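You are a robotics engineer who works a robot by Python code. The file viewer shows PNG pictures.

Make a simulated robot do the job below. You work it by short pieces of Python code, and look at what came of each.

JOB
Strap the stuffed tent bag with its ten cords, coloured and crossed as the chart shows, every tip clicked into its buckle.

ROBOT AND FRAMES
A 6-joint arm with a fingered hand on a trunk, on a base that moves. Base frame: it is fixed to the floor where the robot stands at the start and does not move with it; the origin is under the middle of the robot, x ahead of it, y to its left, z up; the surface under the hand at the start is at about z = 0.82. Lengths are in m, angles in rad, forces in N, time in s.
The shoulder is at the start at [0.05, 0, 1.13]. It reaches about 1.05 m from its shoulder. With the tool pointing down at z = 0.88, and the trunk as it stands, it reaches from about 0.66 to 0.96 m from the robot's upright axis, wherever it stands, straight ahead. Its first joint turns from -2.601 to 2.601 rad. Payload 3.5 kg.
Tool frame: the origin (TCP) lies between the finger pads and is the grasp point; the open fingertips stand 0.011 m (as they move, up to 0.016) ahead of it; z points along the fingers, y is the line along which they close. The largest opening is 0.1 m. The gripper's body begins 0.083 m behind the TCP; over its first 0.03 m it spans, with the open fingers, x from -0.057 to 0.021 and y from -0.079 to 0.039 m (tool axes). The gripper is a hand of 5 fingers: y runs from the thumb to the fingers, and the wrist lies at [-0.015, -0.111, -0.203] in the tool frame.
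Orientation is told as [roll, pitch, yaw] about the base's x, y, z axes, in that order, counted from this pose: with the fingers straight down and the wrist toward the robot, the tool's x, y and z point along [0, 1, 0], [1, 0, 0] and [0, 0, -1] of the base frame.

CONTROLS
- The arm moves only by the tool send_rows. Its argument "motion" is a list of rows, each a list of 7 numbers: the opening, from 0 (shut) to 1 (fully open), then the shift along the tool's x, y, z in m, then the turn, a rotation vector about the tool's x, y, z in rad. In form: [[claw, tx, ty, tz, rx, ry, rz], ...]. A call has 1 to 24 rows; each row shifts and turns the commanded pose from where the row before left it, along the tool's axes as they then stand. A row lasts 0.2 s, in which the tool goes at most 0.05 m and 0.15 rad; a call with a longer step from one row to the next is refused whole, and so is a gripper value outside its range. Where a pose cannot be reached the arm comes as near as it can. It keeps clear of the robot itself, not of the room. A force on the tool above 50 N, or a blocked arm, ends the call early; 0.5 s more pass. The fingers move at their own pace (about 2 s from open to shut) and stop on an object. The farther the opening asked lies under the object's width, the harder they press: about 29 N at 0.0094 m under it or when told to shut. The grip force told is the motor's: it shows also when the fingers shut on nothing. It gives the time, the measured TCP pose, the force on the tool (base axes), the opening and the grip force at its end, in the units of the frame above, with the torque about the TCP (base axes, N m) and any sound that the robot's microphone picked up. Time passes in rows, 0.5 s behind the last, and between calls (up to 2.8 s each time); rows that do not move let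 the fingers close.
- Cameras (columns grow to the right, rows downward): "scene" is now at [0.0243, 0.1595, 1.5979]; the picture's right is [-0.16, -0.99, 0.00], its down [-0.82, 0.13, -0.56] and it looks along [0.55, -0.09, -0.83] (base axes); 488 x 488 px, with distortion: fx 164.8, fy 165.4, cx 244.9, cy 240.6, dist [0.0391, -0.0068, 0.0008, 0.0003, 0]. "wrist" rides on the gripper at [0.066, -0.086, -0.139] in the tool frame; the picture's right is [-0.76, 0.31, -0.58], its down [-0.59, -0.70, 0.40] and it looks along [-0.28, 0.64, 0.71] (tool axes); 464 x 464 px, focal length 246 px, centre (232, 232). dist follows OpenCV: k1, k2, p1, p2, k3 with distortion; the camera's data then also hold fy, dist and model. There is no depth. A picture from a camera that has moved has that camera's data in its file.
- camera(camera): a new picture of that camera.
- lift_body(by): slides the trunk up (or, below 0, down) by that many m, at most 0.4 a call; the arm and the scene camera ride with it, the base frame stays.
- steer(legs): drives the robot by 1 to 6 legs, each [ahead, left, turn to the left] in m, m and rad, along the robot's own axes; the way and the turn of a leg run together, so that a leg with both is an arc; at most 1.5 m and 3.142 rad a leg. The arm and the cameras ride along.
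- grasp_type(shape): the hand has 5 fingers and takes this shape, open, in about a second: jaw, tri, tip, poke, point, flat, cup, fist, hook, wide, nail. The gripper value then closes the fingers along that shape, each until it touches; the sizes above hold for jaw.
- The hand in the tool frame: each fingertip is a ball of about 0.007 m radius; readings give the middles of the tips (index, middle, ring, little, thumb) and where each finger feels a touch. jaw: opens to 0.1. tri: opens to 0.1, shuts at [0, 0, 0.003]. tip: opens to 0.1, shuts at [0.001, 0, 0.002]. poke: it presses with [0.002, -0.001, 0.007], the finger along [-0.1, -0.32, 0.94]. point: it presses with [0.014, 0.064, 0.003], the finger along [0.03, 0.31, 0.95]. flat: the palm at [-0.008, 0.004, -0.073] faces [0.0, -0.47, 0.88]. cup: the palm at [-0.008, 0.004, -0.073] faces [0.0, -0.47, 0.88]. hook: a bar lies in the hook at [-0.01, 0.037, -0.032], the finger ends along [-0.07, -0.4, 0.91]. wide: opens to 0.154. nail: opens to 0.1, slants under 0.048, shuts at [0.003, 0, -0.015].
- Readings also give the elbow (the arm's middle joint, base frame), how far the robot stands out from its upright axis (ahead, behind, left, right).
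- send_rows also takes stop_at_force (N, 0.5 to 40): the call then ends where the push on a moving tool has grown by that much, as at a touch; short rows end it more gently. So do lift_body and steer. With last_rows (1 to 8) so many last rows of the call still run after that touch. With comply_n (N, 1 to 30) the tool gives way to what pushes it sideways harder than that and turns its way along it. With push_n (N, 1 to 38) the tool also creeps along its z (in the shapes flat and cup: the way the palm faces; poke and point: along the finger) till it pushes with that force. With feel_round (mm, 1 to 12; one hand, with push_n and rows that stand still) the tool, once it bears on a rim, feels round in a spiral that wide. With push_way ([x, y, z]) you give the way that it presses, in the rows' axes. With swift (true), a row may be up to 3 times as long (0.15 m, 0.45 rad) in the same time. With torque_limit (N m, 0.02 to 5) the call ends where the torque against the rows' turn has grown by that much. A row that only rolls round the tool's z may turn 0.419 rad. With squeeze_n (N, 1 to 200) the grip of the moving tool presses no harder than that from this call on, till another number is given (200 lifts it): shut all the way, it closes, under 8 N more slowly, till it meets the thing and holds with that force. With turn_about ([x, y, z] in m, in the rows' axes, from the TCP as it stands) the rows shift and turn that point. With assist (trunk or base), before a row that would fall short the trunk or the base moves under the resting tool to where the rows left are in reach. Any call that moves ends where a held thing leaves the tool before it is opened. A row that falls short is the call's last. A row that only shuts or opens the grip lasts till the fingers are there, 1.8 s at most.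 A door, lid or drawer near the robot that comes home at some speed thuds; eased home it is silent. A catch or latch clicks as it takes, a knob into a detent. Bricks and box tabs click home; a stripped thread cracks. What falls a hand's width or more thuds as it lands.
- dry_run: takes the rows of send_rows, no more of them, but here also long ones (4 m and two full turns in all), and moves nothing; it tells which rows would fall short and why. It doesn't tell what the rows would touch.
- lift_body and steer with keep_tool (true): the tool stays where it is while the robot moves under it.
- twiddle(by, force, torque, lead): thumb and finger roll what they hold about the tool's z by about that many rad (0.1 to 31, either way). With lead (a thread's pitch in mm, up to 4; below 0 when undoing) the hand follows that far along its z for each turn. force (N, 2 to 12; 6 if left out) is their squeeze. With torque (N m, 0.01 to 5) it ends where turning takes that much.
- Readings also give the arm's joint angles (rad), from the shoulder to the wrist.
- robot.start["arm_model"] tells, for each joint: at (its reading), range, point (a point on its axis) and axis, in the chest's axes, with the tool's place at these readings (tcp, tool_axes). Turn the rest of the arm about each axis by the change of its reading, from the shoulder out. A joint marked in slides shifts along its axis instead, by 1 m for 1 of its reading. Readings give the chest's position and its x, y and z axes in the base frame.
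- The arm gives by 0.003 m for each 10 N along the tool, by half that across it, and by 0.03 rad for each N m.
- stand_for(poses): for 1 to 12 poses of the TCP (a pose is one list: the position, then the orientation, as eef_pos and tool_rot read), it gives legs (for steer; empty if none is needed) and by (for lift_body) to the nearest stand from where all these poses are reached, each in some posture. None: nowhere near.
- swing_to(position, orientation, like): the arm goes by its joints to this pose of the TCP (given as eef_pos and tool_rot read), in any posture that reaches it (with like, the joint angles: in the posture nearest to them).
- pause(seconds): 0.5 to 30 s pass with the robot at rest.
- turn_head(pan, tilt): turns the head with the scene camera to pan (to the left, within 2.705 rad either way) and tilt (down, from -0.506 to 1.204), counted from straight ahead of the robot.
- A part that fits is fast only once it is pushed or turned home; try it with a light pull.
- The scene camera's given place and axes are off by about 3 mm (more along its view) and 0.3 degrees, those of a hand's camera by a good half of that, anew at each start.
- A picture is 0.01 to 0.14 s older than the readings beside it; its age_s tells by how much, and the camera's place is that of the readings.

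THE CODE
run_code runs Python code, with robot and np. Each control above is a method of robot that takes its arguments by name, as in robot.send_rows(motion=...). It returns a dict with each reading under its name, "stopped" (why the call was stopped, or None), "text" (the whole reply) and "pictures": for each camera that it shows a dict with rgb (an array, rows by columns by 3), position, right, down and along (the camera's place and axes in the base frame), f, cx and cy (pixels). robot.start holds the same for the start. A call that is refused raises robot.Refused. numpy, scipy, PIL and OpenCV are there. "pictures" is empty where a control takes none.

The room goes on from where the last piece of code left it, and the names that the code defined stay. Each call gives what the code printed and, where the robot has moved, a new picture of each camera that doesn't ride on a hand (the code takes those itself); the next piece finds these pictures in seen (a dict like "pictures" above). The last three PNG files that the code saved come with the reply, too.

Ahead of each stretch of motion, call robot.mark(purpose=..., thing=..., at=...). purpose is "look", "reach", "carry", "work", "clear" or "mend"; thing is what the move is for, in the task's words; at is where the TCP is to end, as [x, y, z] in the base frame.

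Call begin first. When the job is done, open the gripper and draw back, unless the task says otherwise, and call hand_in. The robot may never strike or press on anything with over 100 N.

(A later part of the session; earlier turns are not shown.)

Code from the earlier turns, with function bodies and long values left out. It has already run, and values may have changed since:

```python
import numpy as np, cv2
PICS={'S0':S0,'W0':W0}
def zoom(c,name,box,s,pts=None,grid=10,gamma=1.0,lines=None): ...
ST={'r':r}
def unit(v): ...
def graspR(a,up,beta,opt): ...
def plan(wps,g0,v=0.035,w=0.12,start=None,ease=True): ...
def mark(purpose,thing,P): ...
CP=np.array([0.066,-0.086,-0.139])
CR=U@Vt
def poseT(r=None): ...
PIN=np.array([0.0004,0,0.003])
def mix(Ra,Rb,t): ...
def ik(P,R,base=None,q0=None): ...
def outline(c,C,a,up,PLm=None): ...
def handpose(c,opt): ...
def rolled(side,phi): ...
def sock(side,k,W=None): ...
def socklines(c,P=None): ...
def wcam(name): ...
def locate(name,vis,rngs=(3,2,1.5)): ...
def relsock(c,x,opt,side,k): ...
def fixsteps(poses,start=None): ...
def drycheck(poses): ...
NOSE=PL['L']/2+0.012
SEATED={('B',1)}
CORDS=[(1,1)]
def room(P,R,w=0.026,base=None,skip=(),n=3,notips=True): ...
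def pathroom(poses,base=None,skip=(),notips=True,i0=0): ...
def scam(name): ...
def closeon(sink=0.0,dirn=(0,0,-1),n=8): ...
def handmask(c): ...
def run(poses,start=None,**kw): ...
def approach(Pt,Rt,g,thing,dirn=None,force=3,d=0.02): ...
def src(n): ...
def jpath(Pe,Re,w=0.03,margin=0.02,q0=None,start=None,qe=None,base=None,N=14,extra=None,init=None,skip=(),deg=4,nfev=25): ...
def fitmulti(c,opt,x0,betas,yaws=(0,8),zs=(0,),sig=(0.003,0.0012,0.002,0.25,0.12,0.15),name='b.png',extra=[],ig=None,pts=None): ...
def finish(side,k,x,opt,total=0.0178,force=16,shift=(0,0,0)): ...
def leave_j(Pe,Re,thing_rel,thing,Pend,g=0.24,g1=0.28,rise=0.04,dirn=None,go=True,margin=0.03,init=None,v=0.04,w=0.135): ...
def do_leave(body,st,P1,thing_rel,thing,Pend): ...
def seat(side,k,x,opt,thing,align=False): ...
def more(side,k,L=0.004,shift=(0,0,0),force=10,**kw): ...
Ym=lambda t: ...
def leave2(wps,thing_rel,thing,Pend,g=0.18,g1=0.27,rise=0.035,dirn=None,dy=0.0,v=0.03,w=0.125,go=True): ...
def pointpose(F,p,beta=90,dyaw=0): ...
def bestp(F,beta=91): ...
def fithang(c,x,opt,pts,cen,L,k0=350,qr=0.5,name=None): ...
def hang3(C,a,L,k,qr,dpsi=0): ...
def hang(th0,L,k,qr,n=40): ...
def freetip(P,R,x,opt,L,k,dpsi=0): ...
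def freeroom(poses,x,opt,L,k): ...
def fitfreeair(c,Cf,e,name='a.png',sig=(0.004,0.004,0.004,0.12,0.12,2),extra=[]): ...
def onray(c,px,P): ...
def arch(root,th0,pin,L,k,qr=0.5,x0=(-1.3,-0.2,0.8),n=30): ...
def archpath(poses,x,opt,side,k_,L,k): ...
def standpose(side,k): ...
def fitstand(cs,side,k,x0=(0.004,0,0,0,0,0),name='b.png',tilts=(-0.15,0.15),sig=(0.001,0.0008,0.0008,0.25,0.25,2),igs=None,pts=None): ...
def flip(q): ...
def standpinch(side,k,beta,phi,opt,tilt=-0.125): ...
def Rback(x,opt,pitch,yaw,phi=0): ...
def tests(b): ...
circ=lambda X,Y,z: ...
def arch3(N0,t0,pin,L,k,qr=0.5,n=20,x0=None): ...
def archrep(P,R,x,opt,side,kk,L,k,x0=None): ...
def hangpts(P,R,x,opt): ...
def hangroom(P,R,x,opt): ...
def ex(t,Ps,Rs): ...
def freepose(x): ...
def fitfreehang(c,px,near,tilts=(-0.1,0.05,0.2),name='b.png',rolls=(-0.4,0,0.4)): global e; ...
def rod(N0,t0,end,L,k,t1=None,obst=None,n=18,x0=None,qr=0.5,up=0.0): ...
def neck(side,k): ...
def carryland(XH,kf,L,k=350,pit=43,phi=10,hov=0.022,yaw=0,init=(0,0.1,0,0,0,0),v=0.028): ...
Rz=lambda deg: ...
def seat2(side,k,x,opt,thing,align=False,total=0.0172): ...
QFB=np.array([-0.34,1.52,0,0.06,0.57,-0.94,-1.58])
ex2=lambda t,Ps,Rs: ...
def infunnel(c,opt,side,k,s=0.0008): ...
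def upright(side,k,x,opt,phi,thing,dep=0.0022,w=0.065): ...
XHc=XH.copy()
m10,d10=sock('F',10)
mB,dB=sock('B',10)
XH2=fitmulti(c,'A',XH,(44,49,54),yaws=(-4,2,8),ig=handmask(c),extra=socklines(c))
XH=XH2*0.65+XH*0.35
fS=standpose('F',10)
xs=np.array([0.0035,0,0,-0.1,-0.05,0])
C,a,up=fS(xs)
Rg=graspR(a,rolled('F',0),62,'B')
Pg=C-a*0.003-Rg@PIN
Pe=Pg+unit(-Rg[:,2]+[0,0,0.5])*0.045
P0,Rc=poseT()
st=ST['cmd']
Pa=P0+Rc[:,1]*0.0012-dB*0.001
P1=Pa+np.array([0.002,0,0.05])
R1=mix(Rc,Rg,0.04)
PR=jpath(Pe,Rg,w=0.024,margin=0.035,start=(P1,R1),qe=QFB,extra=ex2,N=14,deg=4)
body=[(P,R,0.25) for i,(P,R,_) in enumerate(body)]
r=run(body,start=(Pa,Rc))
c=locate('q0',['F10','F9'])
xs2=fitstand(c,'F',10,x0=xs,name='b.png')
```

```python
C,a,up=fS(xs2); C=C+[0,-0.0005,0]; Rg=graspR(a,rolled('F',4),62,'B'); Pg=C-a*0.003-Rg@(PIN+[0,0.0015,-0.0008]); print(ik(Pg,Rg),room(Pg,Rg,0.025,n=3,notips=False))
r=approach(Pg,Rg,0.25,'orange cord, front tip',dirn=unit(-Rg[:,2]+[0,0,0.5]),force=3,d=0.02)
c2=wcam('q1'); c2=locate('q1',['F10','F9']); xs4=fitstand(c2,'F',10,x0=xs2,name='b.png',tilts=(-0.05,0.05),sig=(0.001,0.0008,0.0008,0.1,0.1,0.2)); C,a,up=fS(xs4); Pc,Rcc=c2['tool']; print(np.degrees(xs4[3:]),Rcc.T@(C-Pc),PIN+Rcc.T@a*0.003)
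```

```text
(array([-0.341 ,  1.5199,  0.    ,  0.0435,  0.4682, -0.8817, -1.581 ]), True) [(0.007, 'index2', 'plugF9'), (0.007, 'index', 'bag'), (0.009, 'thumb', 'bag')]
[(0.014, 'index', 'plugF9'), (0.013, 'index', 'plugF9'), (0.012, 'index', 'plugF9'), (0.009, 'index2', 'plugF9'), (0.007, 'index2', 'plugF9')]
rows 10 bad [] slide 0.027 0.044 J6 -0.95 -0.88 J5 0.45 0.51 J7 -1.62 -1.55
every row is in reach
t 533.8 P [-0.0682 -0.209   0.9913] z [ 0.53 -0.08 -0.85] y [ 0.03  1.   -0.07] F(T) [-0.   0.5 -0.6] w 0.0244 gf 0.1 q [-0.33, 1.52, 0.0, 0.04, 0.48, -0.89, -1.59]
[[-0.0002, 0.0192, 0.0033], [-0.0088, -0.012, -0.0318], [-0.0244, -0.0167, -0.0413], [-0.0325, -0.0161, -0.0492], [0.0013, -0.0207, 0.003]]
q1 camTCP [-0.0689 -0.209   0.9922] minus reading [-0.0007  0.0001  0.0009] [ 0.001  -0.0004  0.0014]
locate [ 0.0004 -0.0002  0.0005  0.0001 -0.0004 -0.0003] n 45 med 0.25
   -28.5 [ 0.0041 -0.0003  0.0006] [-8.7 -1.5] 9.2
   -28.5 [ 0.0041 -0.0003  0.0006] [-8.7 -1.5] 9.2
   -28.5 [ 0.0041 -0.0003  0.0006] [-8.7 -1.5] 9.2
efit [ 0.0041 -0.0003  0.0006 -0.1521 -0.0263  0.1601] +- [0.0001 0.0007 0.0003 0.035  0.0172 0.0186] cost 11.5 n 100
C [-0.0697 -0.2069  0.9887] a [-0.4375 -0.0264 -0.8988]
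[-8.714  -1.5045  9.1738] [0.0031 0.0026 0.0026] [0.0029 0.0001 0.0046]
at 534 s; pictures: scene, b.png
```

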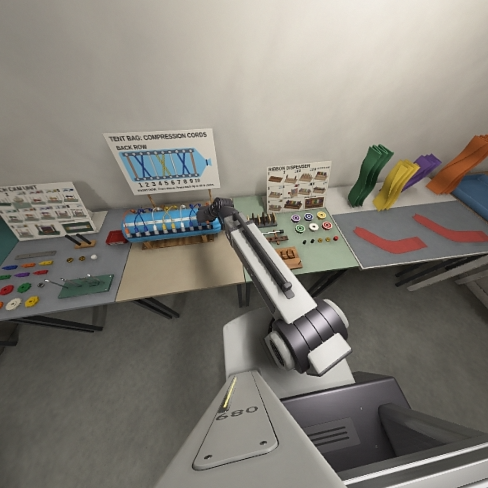

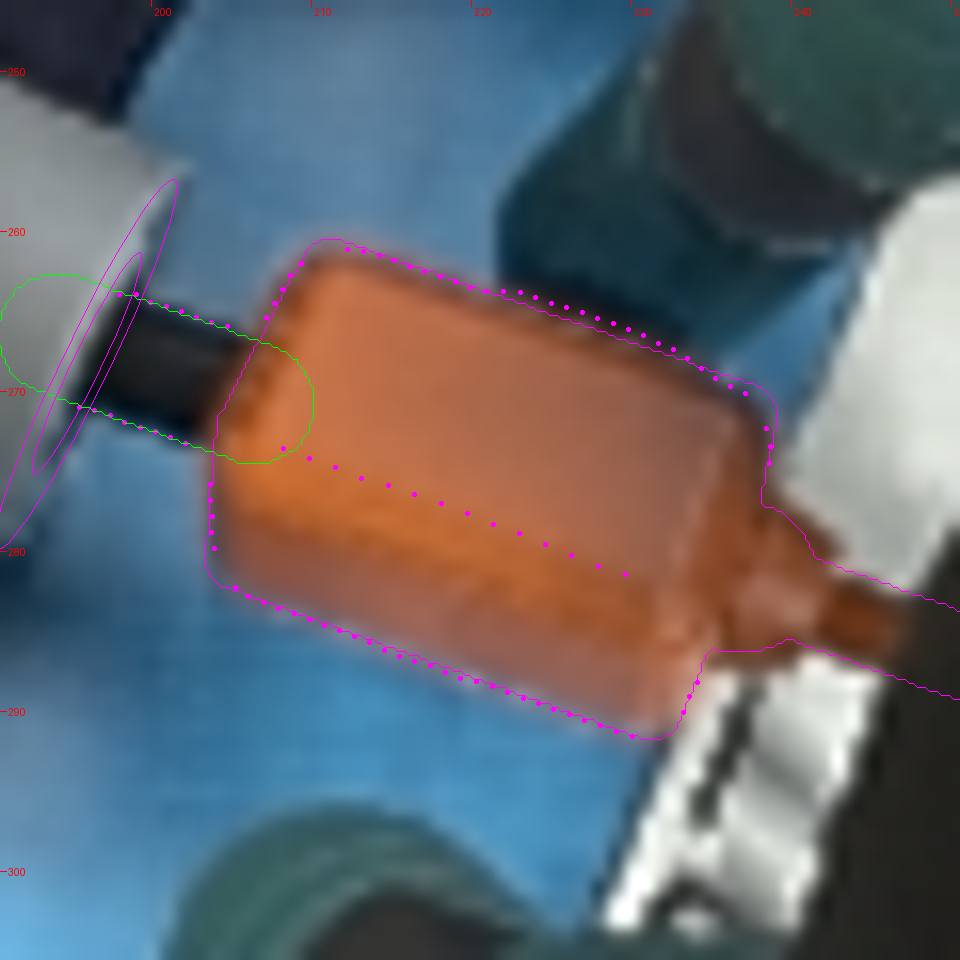

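```python
dv=Rcc@np.array([0.0,0.0004,-0.001]); mark('reach','orange cord, front tip',Pc+dv); r=closeon(np.linalg.norm(dv),unit(dv))
c3=wcam('q2'); c3=locate('q2',['F10','F9']); Pc,Rcc=c3['tool']; Cl=Rcc.T@(C-Pc); ft=np.array(ST['r']['fingertips']); ym=(ft[0,1]+ft[4,1])/2+0.0002; print(Cl,ym)
XH=fitmulti(c3,'B',[Cl[0],ym,Cl[2],np.radians(60),0,np.radians(3)],(54,60,66),yaws=(-6,0,6),ig=handmask(c3),extra=socklines(c3),sig=(0.003,0.0008,0.002,0.2,0.15,0.15),pts=infunnel(c3,'B','F',10))
print(XH[:3],np.degrees(XH[3:])); relsock(c3,XH,'B','F',10)
```

```text
>> mean force: [0.65, 0.16, 0.23]
  >> touch: [[0.0002, 0.0108, 0.0024], -, -, -, [0.0007, -0.0027, 0.0024]]
t 536.5 P [-0.0691 -0.2083  0.9906] z [ 0.53 -0.08 -0.85] y [ 0.03  1.   -0.08] F(T) [ 0.1 -0.1 -1. ] w 0.0107 gf 20.1 q [-0.33, 1.52, 0.0, 0.04, 0.48, -0.89, -1.59]
[[0.0012, 0.0145, 0.0031], [-0.0088, -0.0154, -0.0448], [-0.0227, -0.0202, -0.0535], [-0.032, -0.0177, -0.0615], [-0.0003, -0.0084, 0.0016]]
q2 camTCP [-0.0696 -0.2087  0.9924] minus reading [-0.0005 -0.0004  0.0018] [0.0004 0.0019 0.0005]
locate [-0.      0.0001  0.0001  0.0001 -0.      0.    ] n 42 med 0.14
[0.002 0.002 0.003] 0.0032500000000000007
   -15.7 [0.0022 0.0037 0.0028] [57.5  3.6  4.3] nose [0.022  0.0022 0.0154]
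   -11.0 [0.0023 0.0038 0.0023] [ 57.3   4.3 -10.1] nose [0.0219 0.002  0.0151]
   -11.0 [0.0023 0.0037 0.0022] [ 56.9   4.  -10.1] nose [0.0219 0.0021 0.0151]
   -10.9 [0.0023 0.0037 0.0022] [ 56.9   4.  -10.1] nose [0.0219 0.0021 0.0151]
efit [0.0022 0.0037 0.0028 1.0052 0.0634 0.0758] +- [0.0003 0.0004 0.0007 0.0343 0.0231 0.0688] cost 6.7 n 56
[0.0022 0.0037 0.0028] [57.5912  3.635   4.3406]
nose: depth 0.0042 radial -0.0000 lateral(Y) 0.0002; axis err radial -8.3 lateral -6.8 deg
at 536 s; pictures: scene, b.png
```

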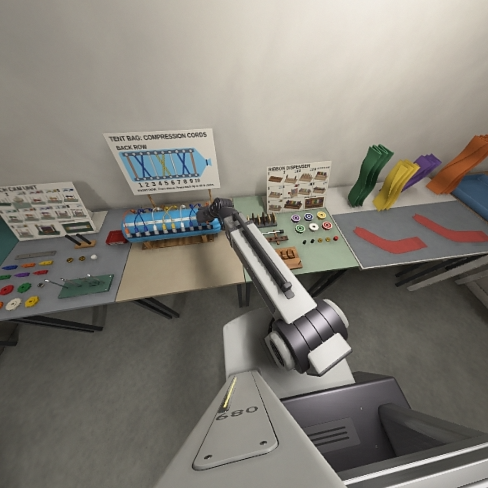

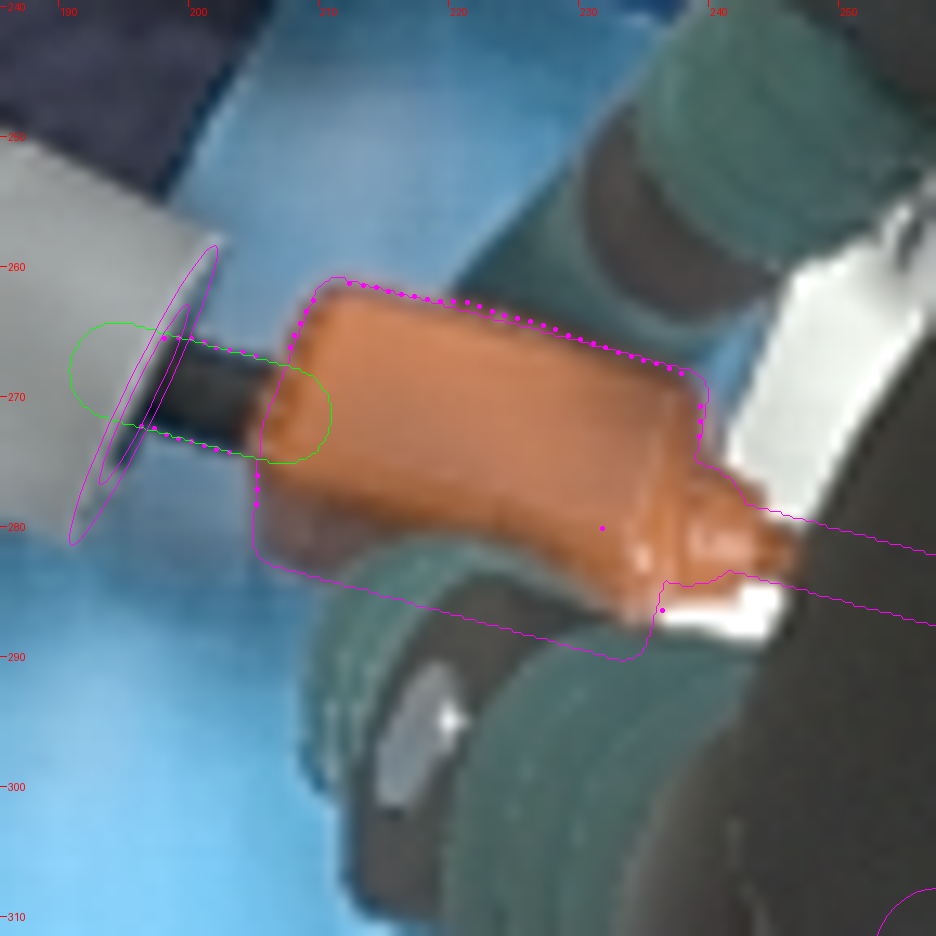

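```python
XH[3]=np.radians(59); XH[4]=np.radians(4.5)
r=upright('F',10,XH,'B',6,'orange cord, front tip into buckle 10',dep=0.0035)
c=wcam('q3'); c=locate('q3',['F10','F9'])
XH2=fitmulti(c,'B',XH,(54,60,66),yaws=(0,5,10),ig=handmask(c),extra=socklines(c),sig=(0.002,0.0008,0.0015,0.15,0.12,0.15),pts=infunnel(c,'B','F',10,0.0012)); print(XH2[:3],np.degrees(XH2[3:])); dep=relsock(c,XH2,'B','F',10)
C,a,_=handpose(c,'B')(XH2); e_=C+a*NOSE-m10; off=e_-d10*(e_@d10)
if np.degrees(np.arccos(a@d10))<5 and np.linalg.norm(off)<0.0015 and dep>0.0015:
    XH=XH2.copy(); mark('work','orange cord, front tip into buckle 10',poseT()[0]+d10*0.009); r=finish('F',10,XH,'B',total=0.018,shift=-off*0.5); print(r['fingertips'])
```

```text
room [((0.005, 'thumb', 'bag'), 3), ((0.006, 'thumb', 'bag'), 2), ((0.007, 'index', 'bag'), 1)]
rows 4 bad [] slide 0.045 0.056 J6 -0.96 -0.9 J5 0.5 0.62 J7 -1.58 -1.56
every row is in reach
  >> touch: [[0.0008, 0.0105, 0.0034], -, -, -, [0.0005, -0.0035, 0.0023]]
t 537.8 P [-0.0644 -0.2107  0.991 ] z [ 0.41  0.01 -0.91] y [0.07 1.   0.05] F(T) [-1.9 -0.9 -0.5] w 0.0104 gf 20.4 q [-0.28, 1.51, 0.0, 0.06, 0.62, -0.96, -1.57]
q3 camTCP [-0.0663 -0.2116  0.9912] minus reading [-0.0018 -0.0009  0.0002] [ 0.0001 -0.0033  0.0017]
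locate [ 0.0003 -0.0001  0.     -0.0001 -0.0001 -0.0001] n 41 med 0.22
   -20.3 [0.0029 0.0039 0.0034] [59.   5.   6.4] nose [0.023  0.0019 0.0154]
   -20.3 [0.0029 0.0039 0.0034] [59.   5.   6.4] nose [0.023  0.0019 0.0154]
   -20.2 [0.003  0.0038 0.0032] [57.8  4.2  6.3] nose [0.0228 0.0021 0.0156]
   -20.2 [0.003  0.0038 0.0032] [57.8  4.2  6.3] nose [0.0228 0.0021 0.0156]
efit [0.0029 0.0039 0.0034 1.0285 0.0859 0.1104] +- [0.0003 0.0004 0.0007 0.0386 0.0249 0.0242] cost 6.3 n 66
[0.0029 0.0039 0.0034] [58.9299  4.9244  6.3242]
nose: depth 0.0041 radial 0.0001 lateral(Y) 0.0004; axis err radial 0.0 lateral -0.2 deg
  >> touch: [[0.0011, 0.0118, 0.0033], -, -, -, [0.0004, -0.0027, 0.0025]]
  >> heard: snap
t 539.9 P [-0.0691 -0.212   0.9844] z [ 0.42  0.02 -0.91] y [0.07 1.   0.05] F(T) [ 6.7 -0.2  9.1] w 0.0105 gf 20.1 q [-0.28, 1.5, 0.0, 0.05, 0.63, -0.94, -1.58]
depth 0.0115
[[0.0006, 0.0152, 0.0031], [-0.0079, -0.0155, -0.048], [-0.0226, -0.019, -0.0549], [-0.0322, -0.0173, -0.0635], [-0.0002, -0.008, 0.0023]]
at 540 s; pictures: scene, b.png
```

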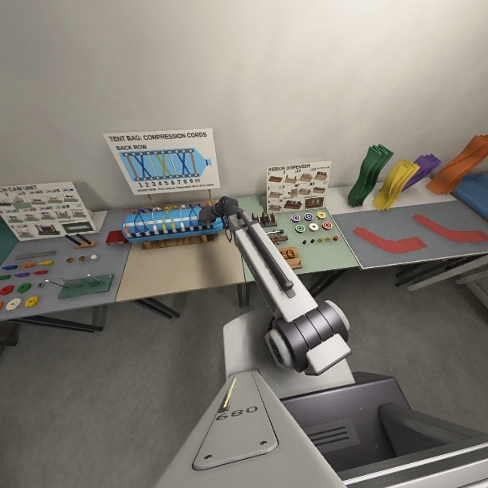

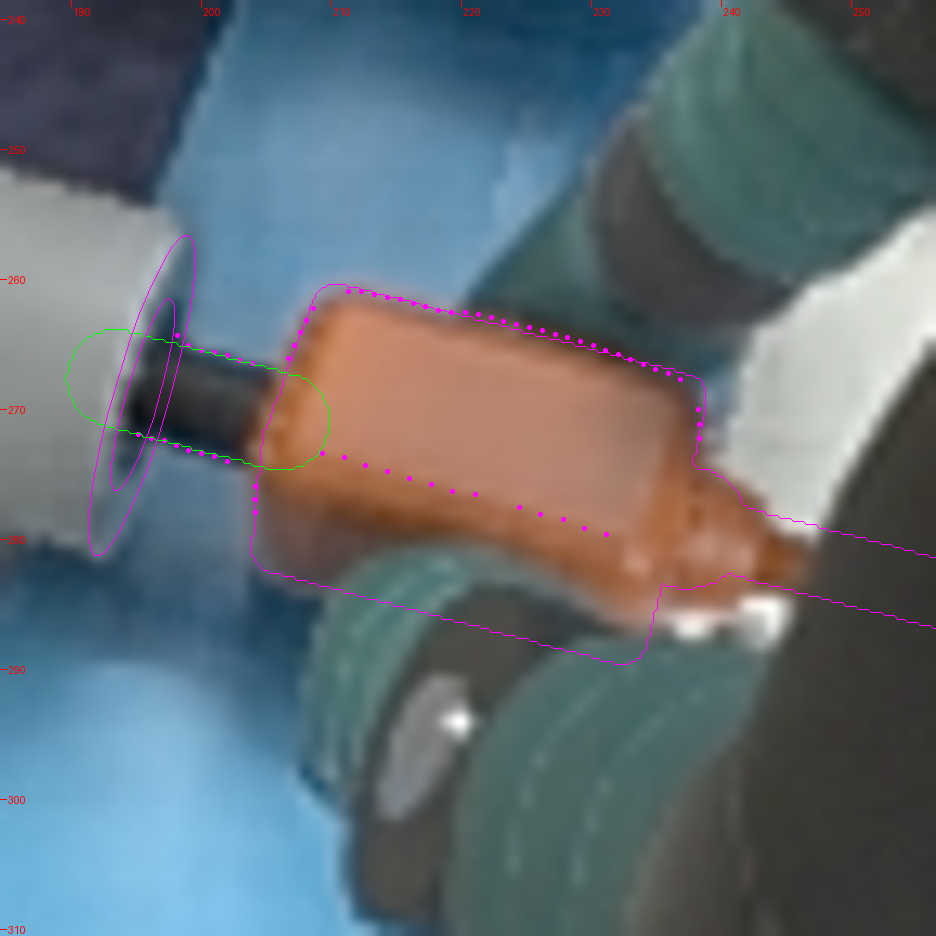

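```python
CORDS.append((10,10)); print(len(SEATED))
def seatlines(c,side,ks):
    L=[]
    for k in ks:
        m,d=sock(side,k); C=m+d*(0.0125-NOSE); L+=outline(c,C,d,rolled(side,12))[:1]
    return L
c=PICS['o3']; zoom(c,'a.png',(130,100,260,330),5,gamma=0.8)
c=PICS['d15']; zoom(c,'b.png',(0,230,300,464),3.3,gamma=0.8)
c=PICS['d0']; zoom(c,'c.png',(90,60,240,250),6,gamma=0.8)
```

```text
20
at 540 s; pictures: a.png, b.png, c.png
```

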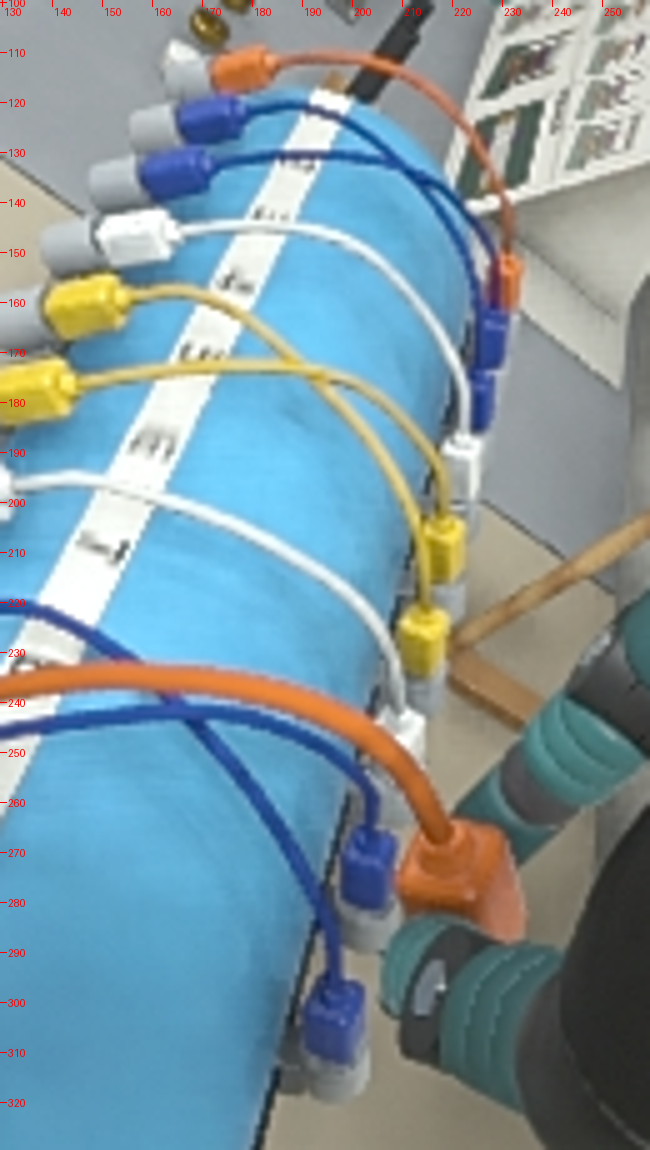

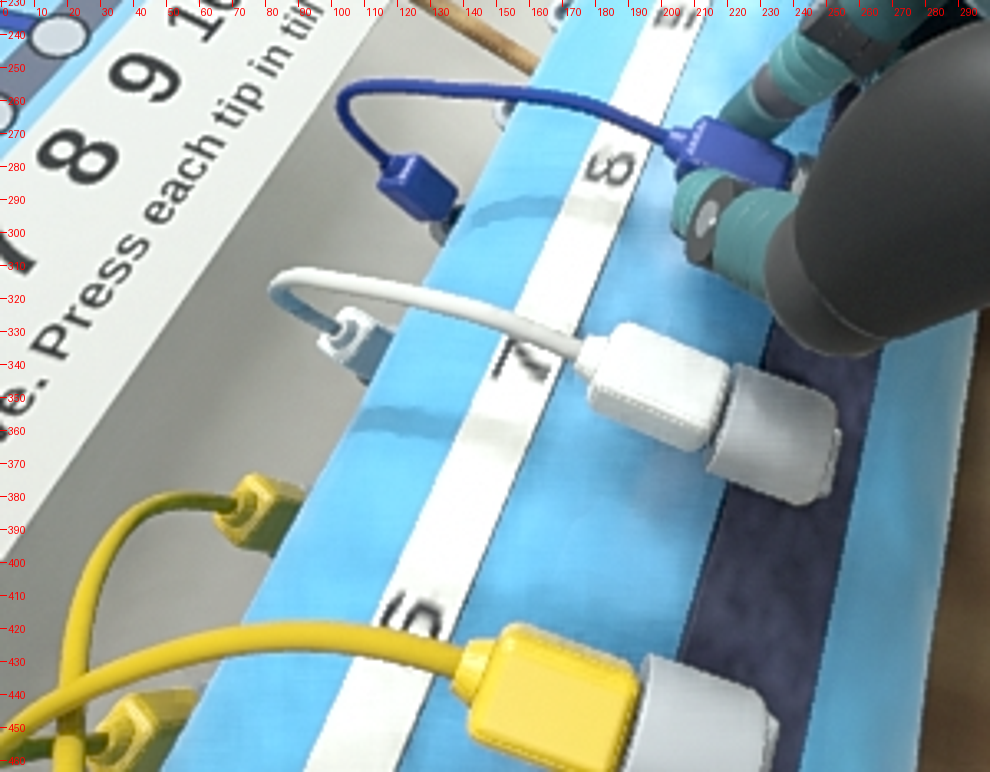

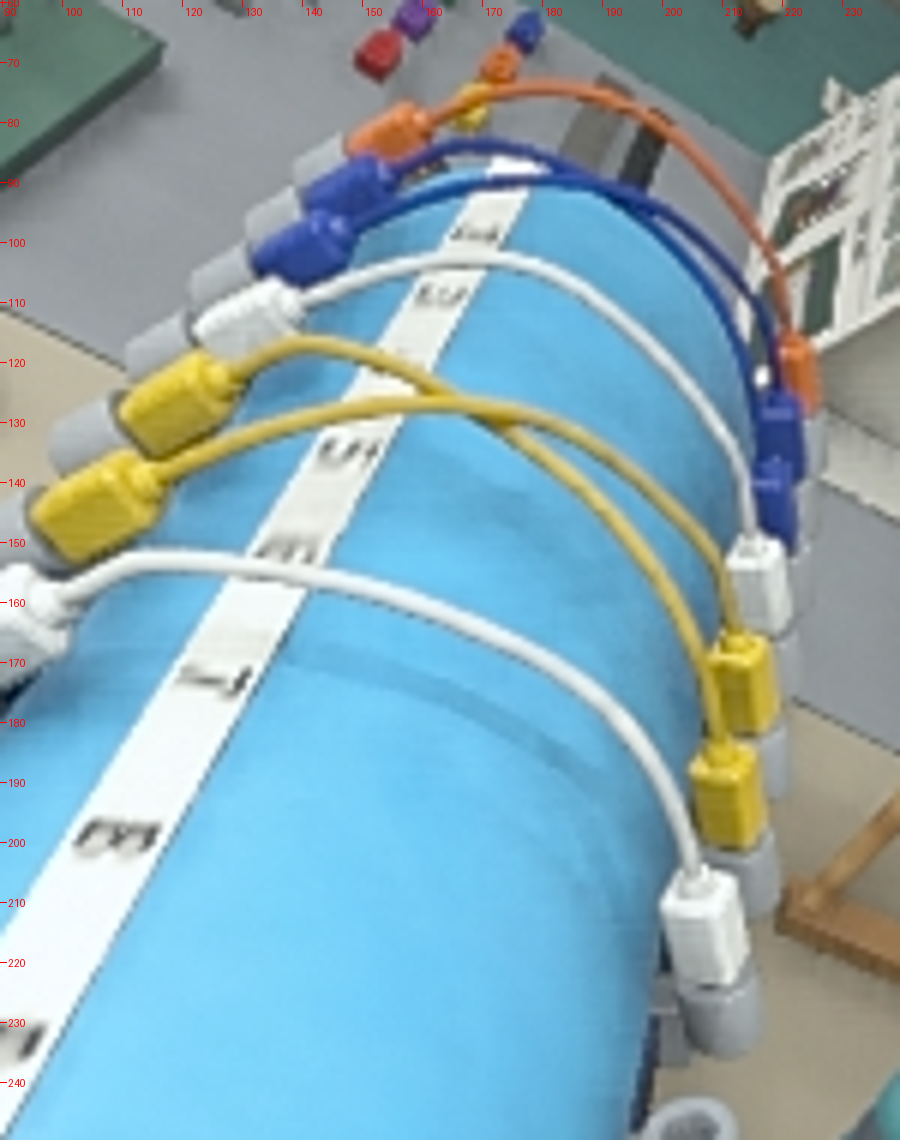

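```python
P0,Rc=poseT(); st=ST['cmd']; hm=np.zeros((464,464),np.uint8)
import cv2
cv2.fillPoly(hm,[np.array([(200,295),(220,255),(283,185),(310,174),(380,198),(464,228),(464,464),(425,464),(390,400),(330,325),(260,356),(200,330)],np.int32)],1)
S=np.array([sock(s_,k)[0]-sock(s_,k)[1]*0.01 for s_ in 'FB' for k in range(1,11)]); res=[]
for X in (-0.14,-0.10,-0.06,-0.02,0.02):
  for Y in (-0.22,-0.26,-0.30):
    for Z in (1.14,1.18,1.22):
      for t in (0,0.5,1.0):
        R=mix(Rc,Rback(XHc,'A',36,0,8),t); P=np.array([X,Y,Z]); cam=P+R@CP; pc=(S-cam)@(R@CR); uv=232+246*pc[:,:2]/pc[:,2:]
        ins=(uv.min(1)>8)&(uv.max(1)<455); ui=np.clip(uv.round().astype(int),0,463); vis=ins&(hm[ui[:,1],ui[:,0]]==0)
        if vis.all():
            q,ok=ik(P,R)
            if ok: res.append((round(np.linalg.norm(P-P0)+0.1*t,3),X,Y,Z,t,q[3:].round(2)))
res.sort(key=lambda r:r[0]); [print(r_) for r_ in res[:8]]
```

```text
(np.float64(0.156), -0.06, -0.22, 1.14, 0, array([ 0.07,  0.55, -1.19, -1.41]))
(np.float64(0.163), -0.06, -0.26, 1.14, 0, array([ 0.06,  0.59, -1.23, -1.47]))
(np.float64(0.163), -0.02, -0.22, 1.14, 0, array([ 0.11,  0.56, -1.19, -1.43]))
(np.float64(0.17), -0.02, -0.26, 1.14, 0, array([ 0.1 ,  0.6 , -1.23, -1.49]))
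(np.float64(0.179), -0.06, -0.3, 1.14, 0, array([ 0.05,  0.62, -1.27, -1.53]))
(np.float64(0.179), 0.02, -0.22, 1.14, 0, array([ 0.15,  0.58, -1.19, -1.45]))
(np.float64(0.185), -0.02, -0.3, 1.14, 0, array([ 0.09,  0.63, -1.27, -1.55]))
(np.float64(0.186), 0.02, -0.26, 1.14, 0, array([ 0.14,  0.61, -1.22, -1.51]))
at 540 s; pictures: none, as the robot has not moved
```

```python
Pa=P0+Rc[:,1]*0.002-d10*0.001; P1=Pa+unit(-Rc[:,2]+[0,0,0.5])*0.04; Pend=np.array([-0.085,-0.235,1.18])
body=plan([(P1,Rc,0.25),(Pend,Rc,1.0)],0.25,v=0.03,start=(Pa,Rc)); pathroom(body,notips=False); assert drycheck(body)
mark('clear','orange cord, front tip in buckle 10',Pend); r=run([(Pa,Rc,0.25),(Pa,Rc,0.25)],start=st); print(r['fingertips']); r=run(body,start=(Pa,Rc))
```

```text
room [((0.005, 'index', 'plugF10'), 0), ((0.025, 'index', 'plugF10'), 1), ((0.051, 'index', 'cord10'), 2)]
rows 8 bad [] slide 0.04 0.053 J6 -1.27 -0.96 J5 0.54 0.61 J7 -1.54 -1.37
every row is in reach
t 540.9 P [-0.0671 -0.2098  0.9852] z [ 0.42  0.02 -0.91] y [0.07 1.   0.05] F(T) [ 0.5  1.1 -0.3] w 0.0228 gf 0.1 q [-0.28, 1.5, 0.0, 0.06, 0.63, -0.95, -1.57]
[[0.001, 0.0201, 0.0043], [-0.0082, -0.016, -0.0482], [-0.0231, -0.0188, -0.0529], [-0.0319, -0.0164, -0.0615], [-0.0006, -0.0153, 0.0016]]
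t 543.2 P [-0.0855 -0.2369  1.1797] z [ 0.42  0.02 -0.91] y [0.07 1.   0.05] F(T) [0.2 0.4 0.5] w 0.0837 gf 0.0 q [-0.24, 1.87, 0.0, 0.06, 0.55, -1.28, -1.38]
at 543 s; pictures: scene
```

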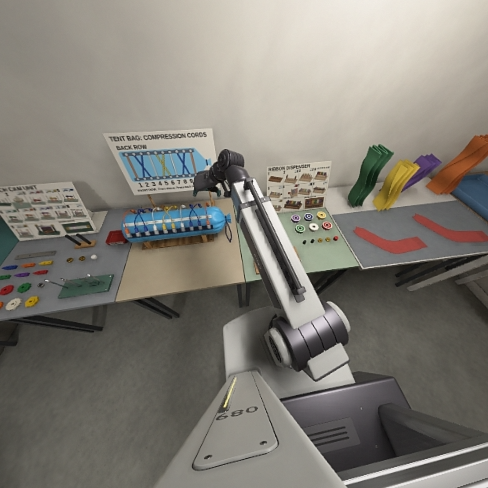

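```python
c=wcam('z0'); zoom(c,'a.png',(0,0,464,464),2,grid=0); s=scam('z0s'); zoom(s,'b.png',(95,120,250,260),6.5,grid=0)
zoom(c,'c.png',(90,130,300,370),4.2,gamma=0.85,grid=0)
```

```text
z0 camTCP [-0.0841 -0.2343  1.1804] minus reading [0.0014 0.0026 0.0007] [ 0.0021  0.0005 -0.0022]
at 543 s; pictures: a.png, b.png, c.png
```

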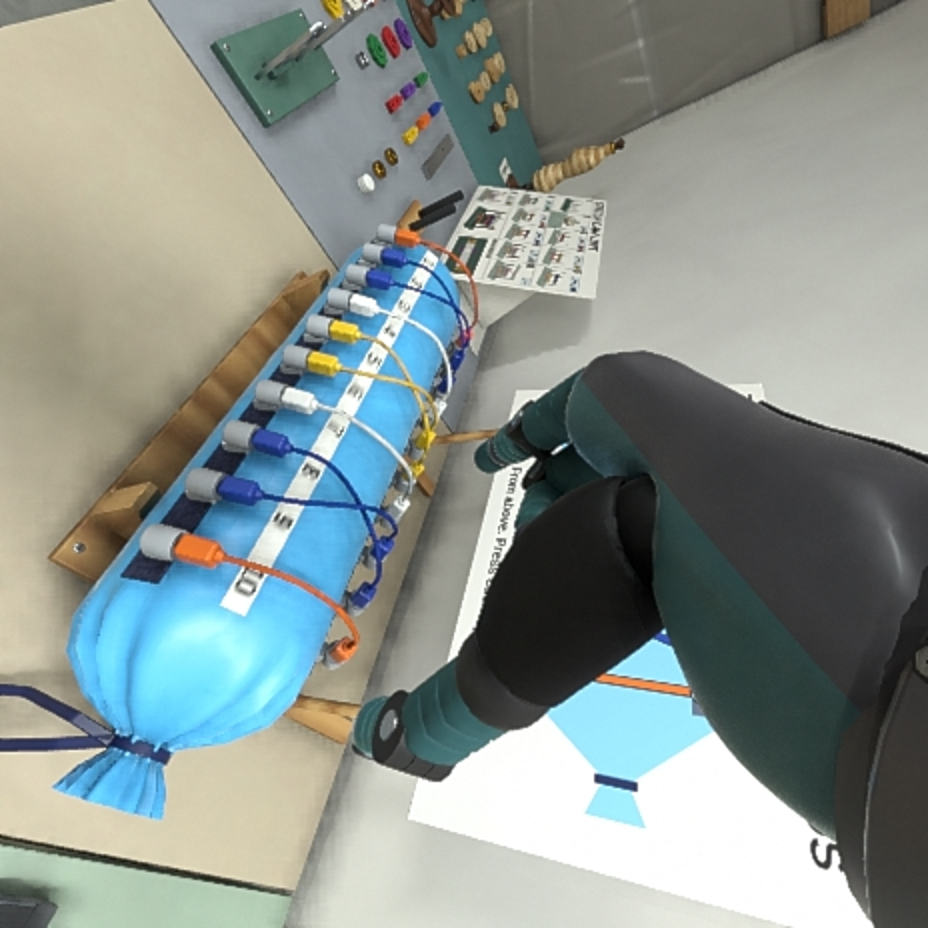

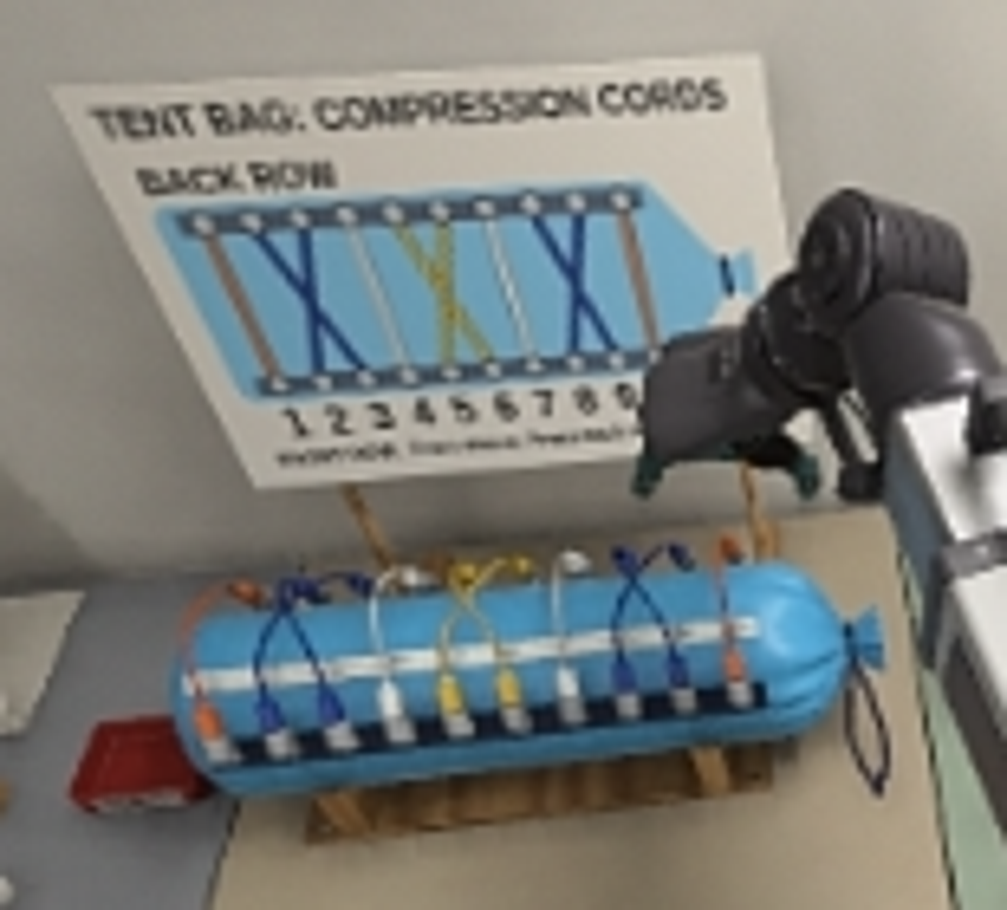

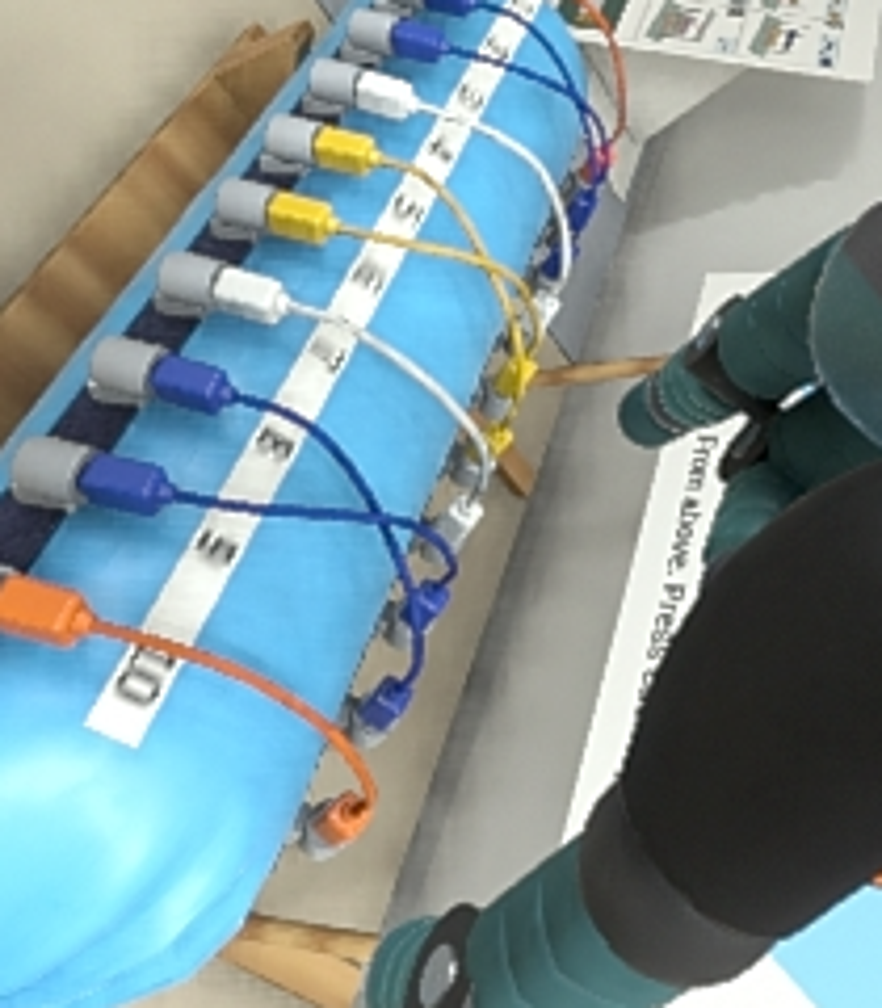

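```python
c=locate('z0',['F10','F9','F8','F7'])
L=[]
for sd in 'FB':
    for k in range(1,11):
        m,d=sock(sd,k); C=m+d*(0.0125-NOSE); L+=outline(c,C,d,rolled(sd,12 if sd=='B' else 3))[:1]
zoom(c,'a.png',(150,235,220,345),9,gamma=0.8,grid=0,lines=L); zoom(c,'b.png',(60,105,220,295),5,gamma=0.8,grid=0,lines=L); zoom(c,'c.png',(190,155,250,250),10,gamma=0.8,grid=0,lines=L)
s0=robot.start['pictures']['scene']['rgb']; print(s0.shape)
```

```text
locate [-0.0006 -0.0011 -0.0007 -0.0018  0.0011 -0.    ] n 76 med 0.29
(488, 488, 3)
at 543 s; pictures: a.png, b.png, c.png
```

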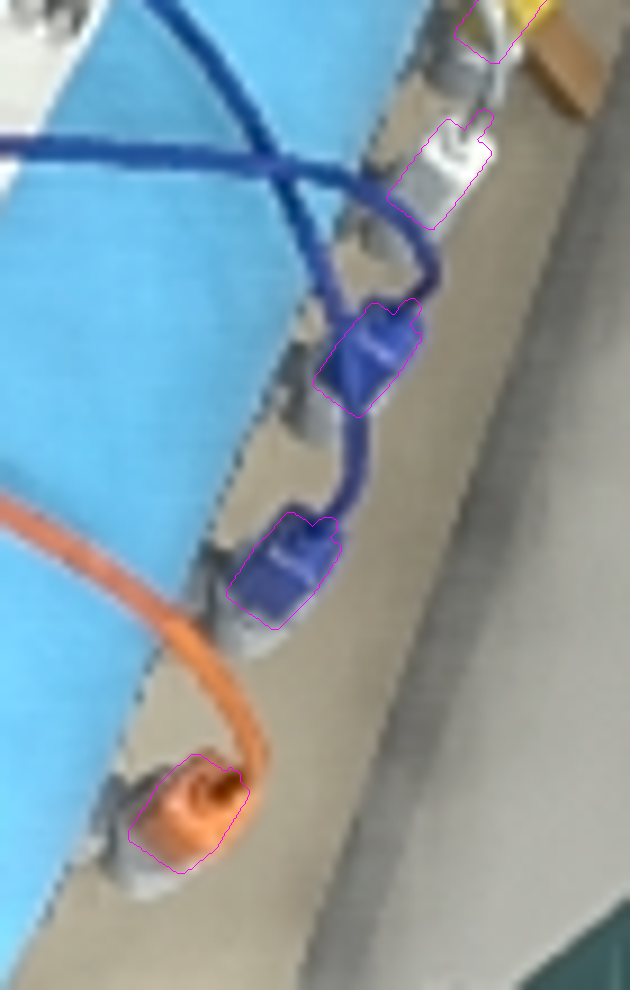

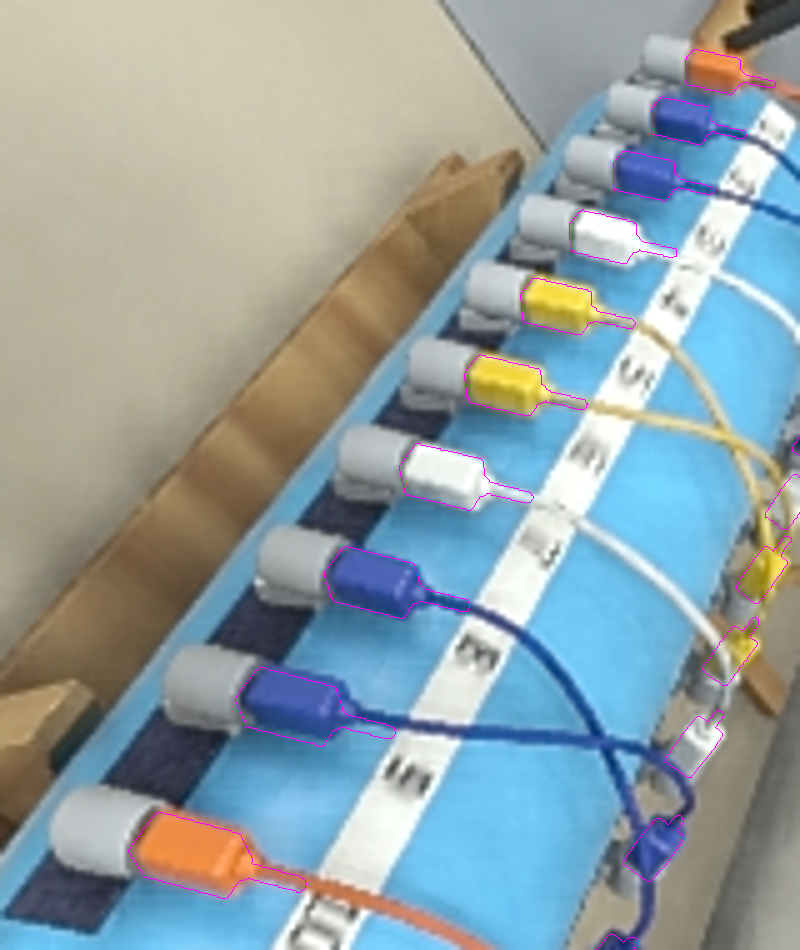

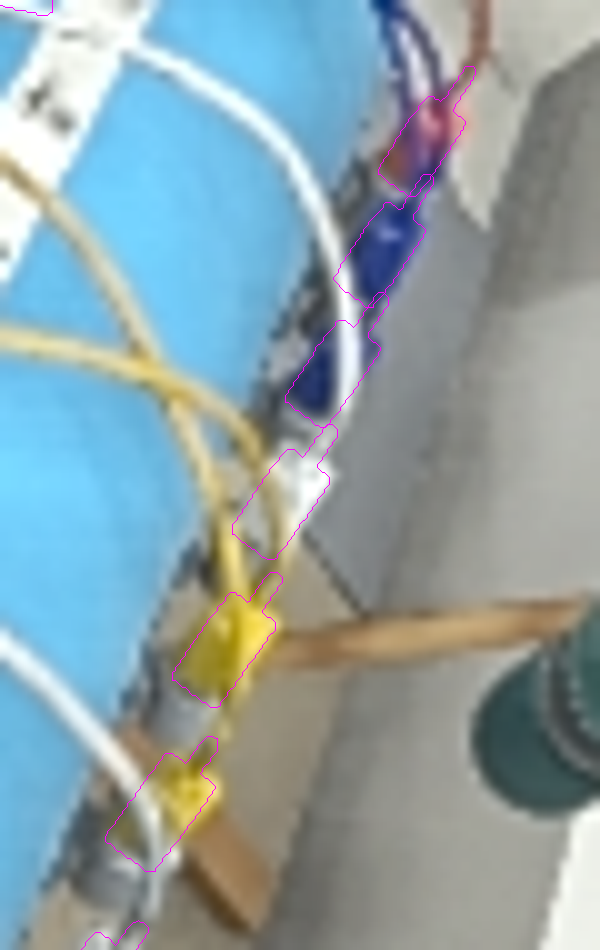

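Request:
hand_in()

```text
Handed in.
```

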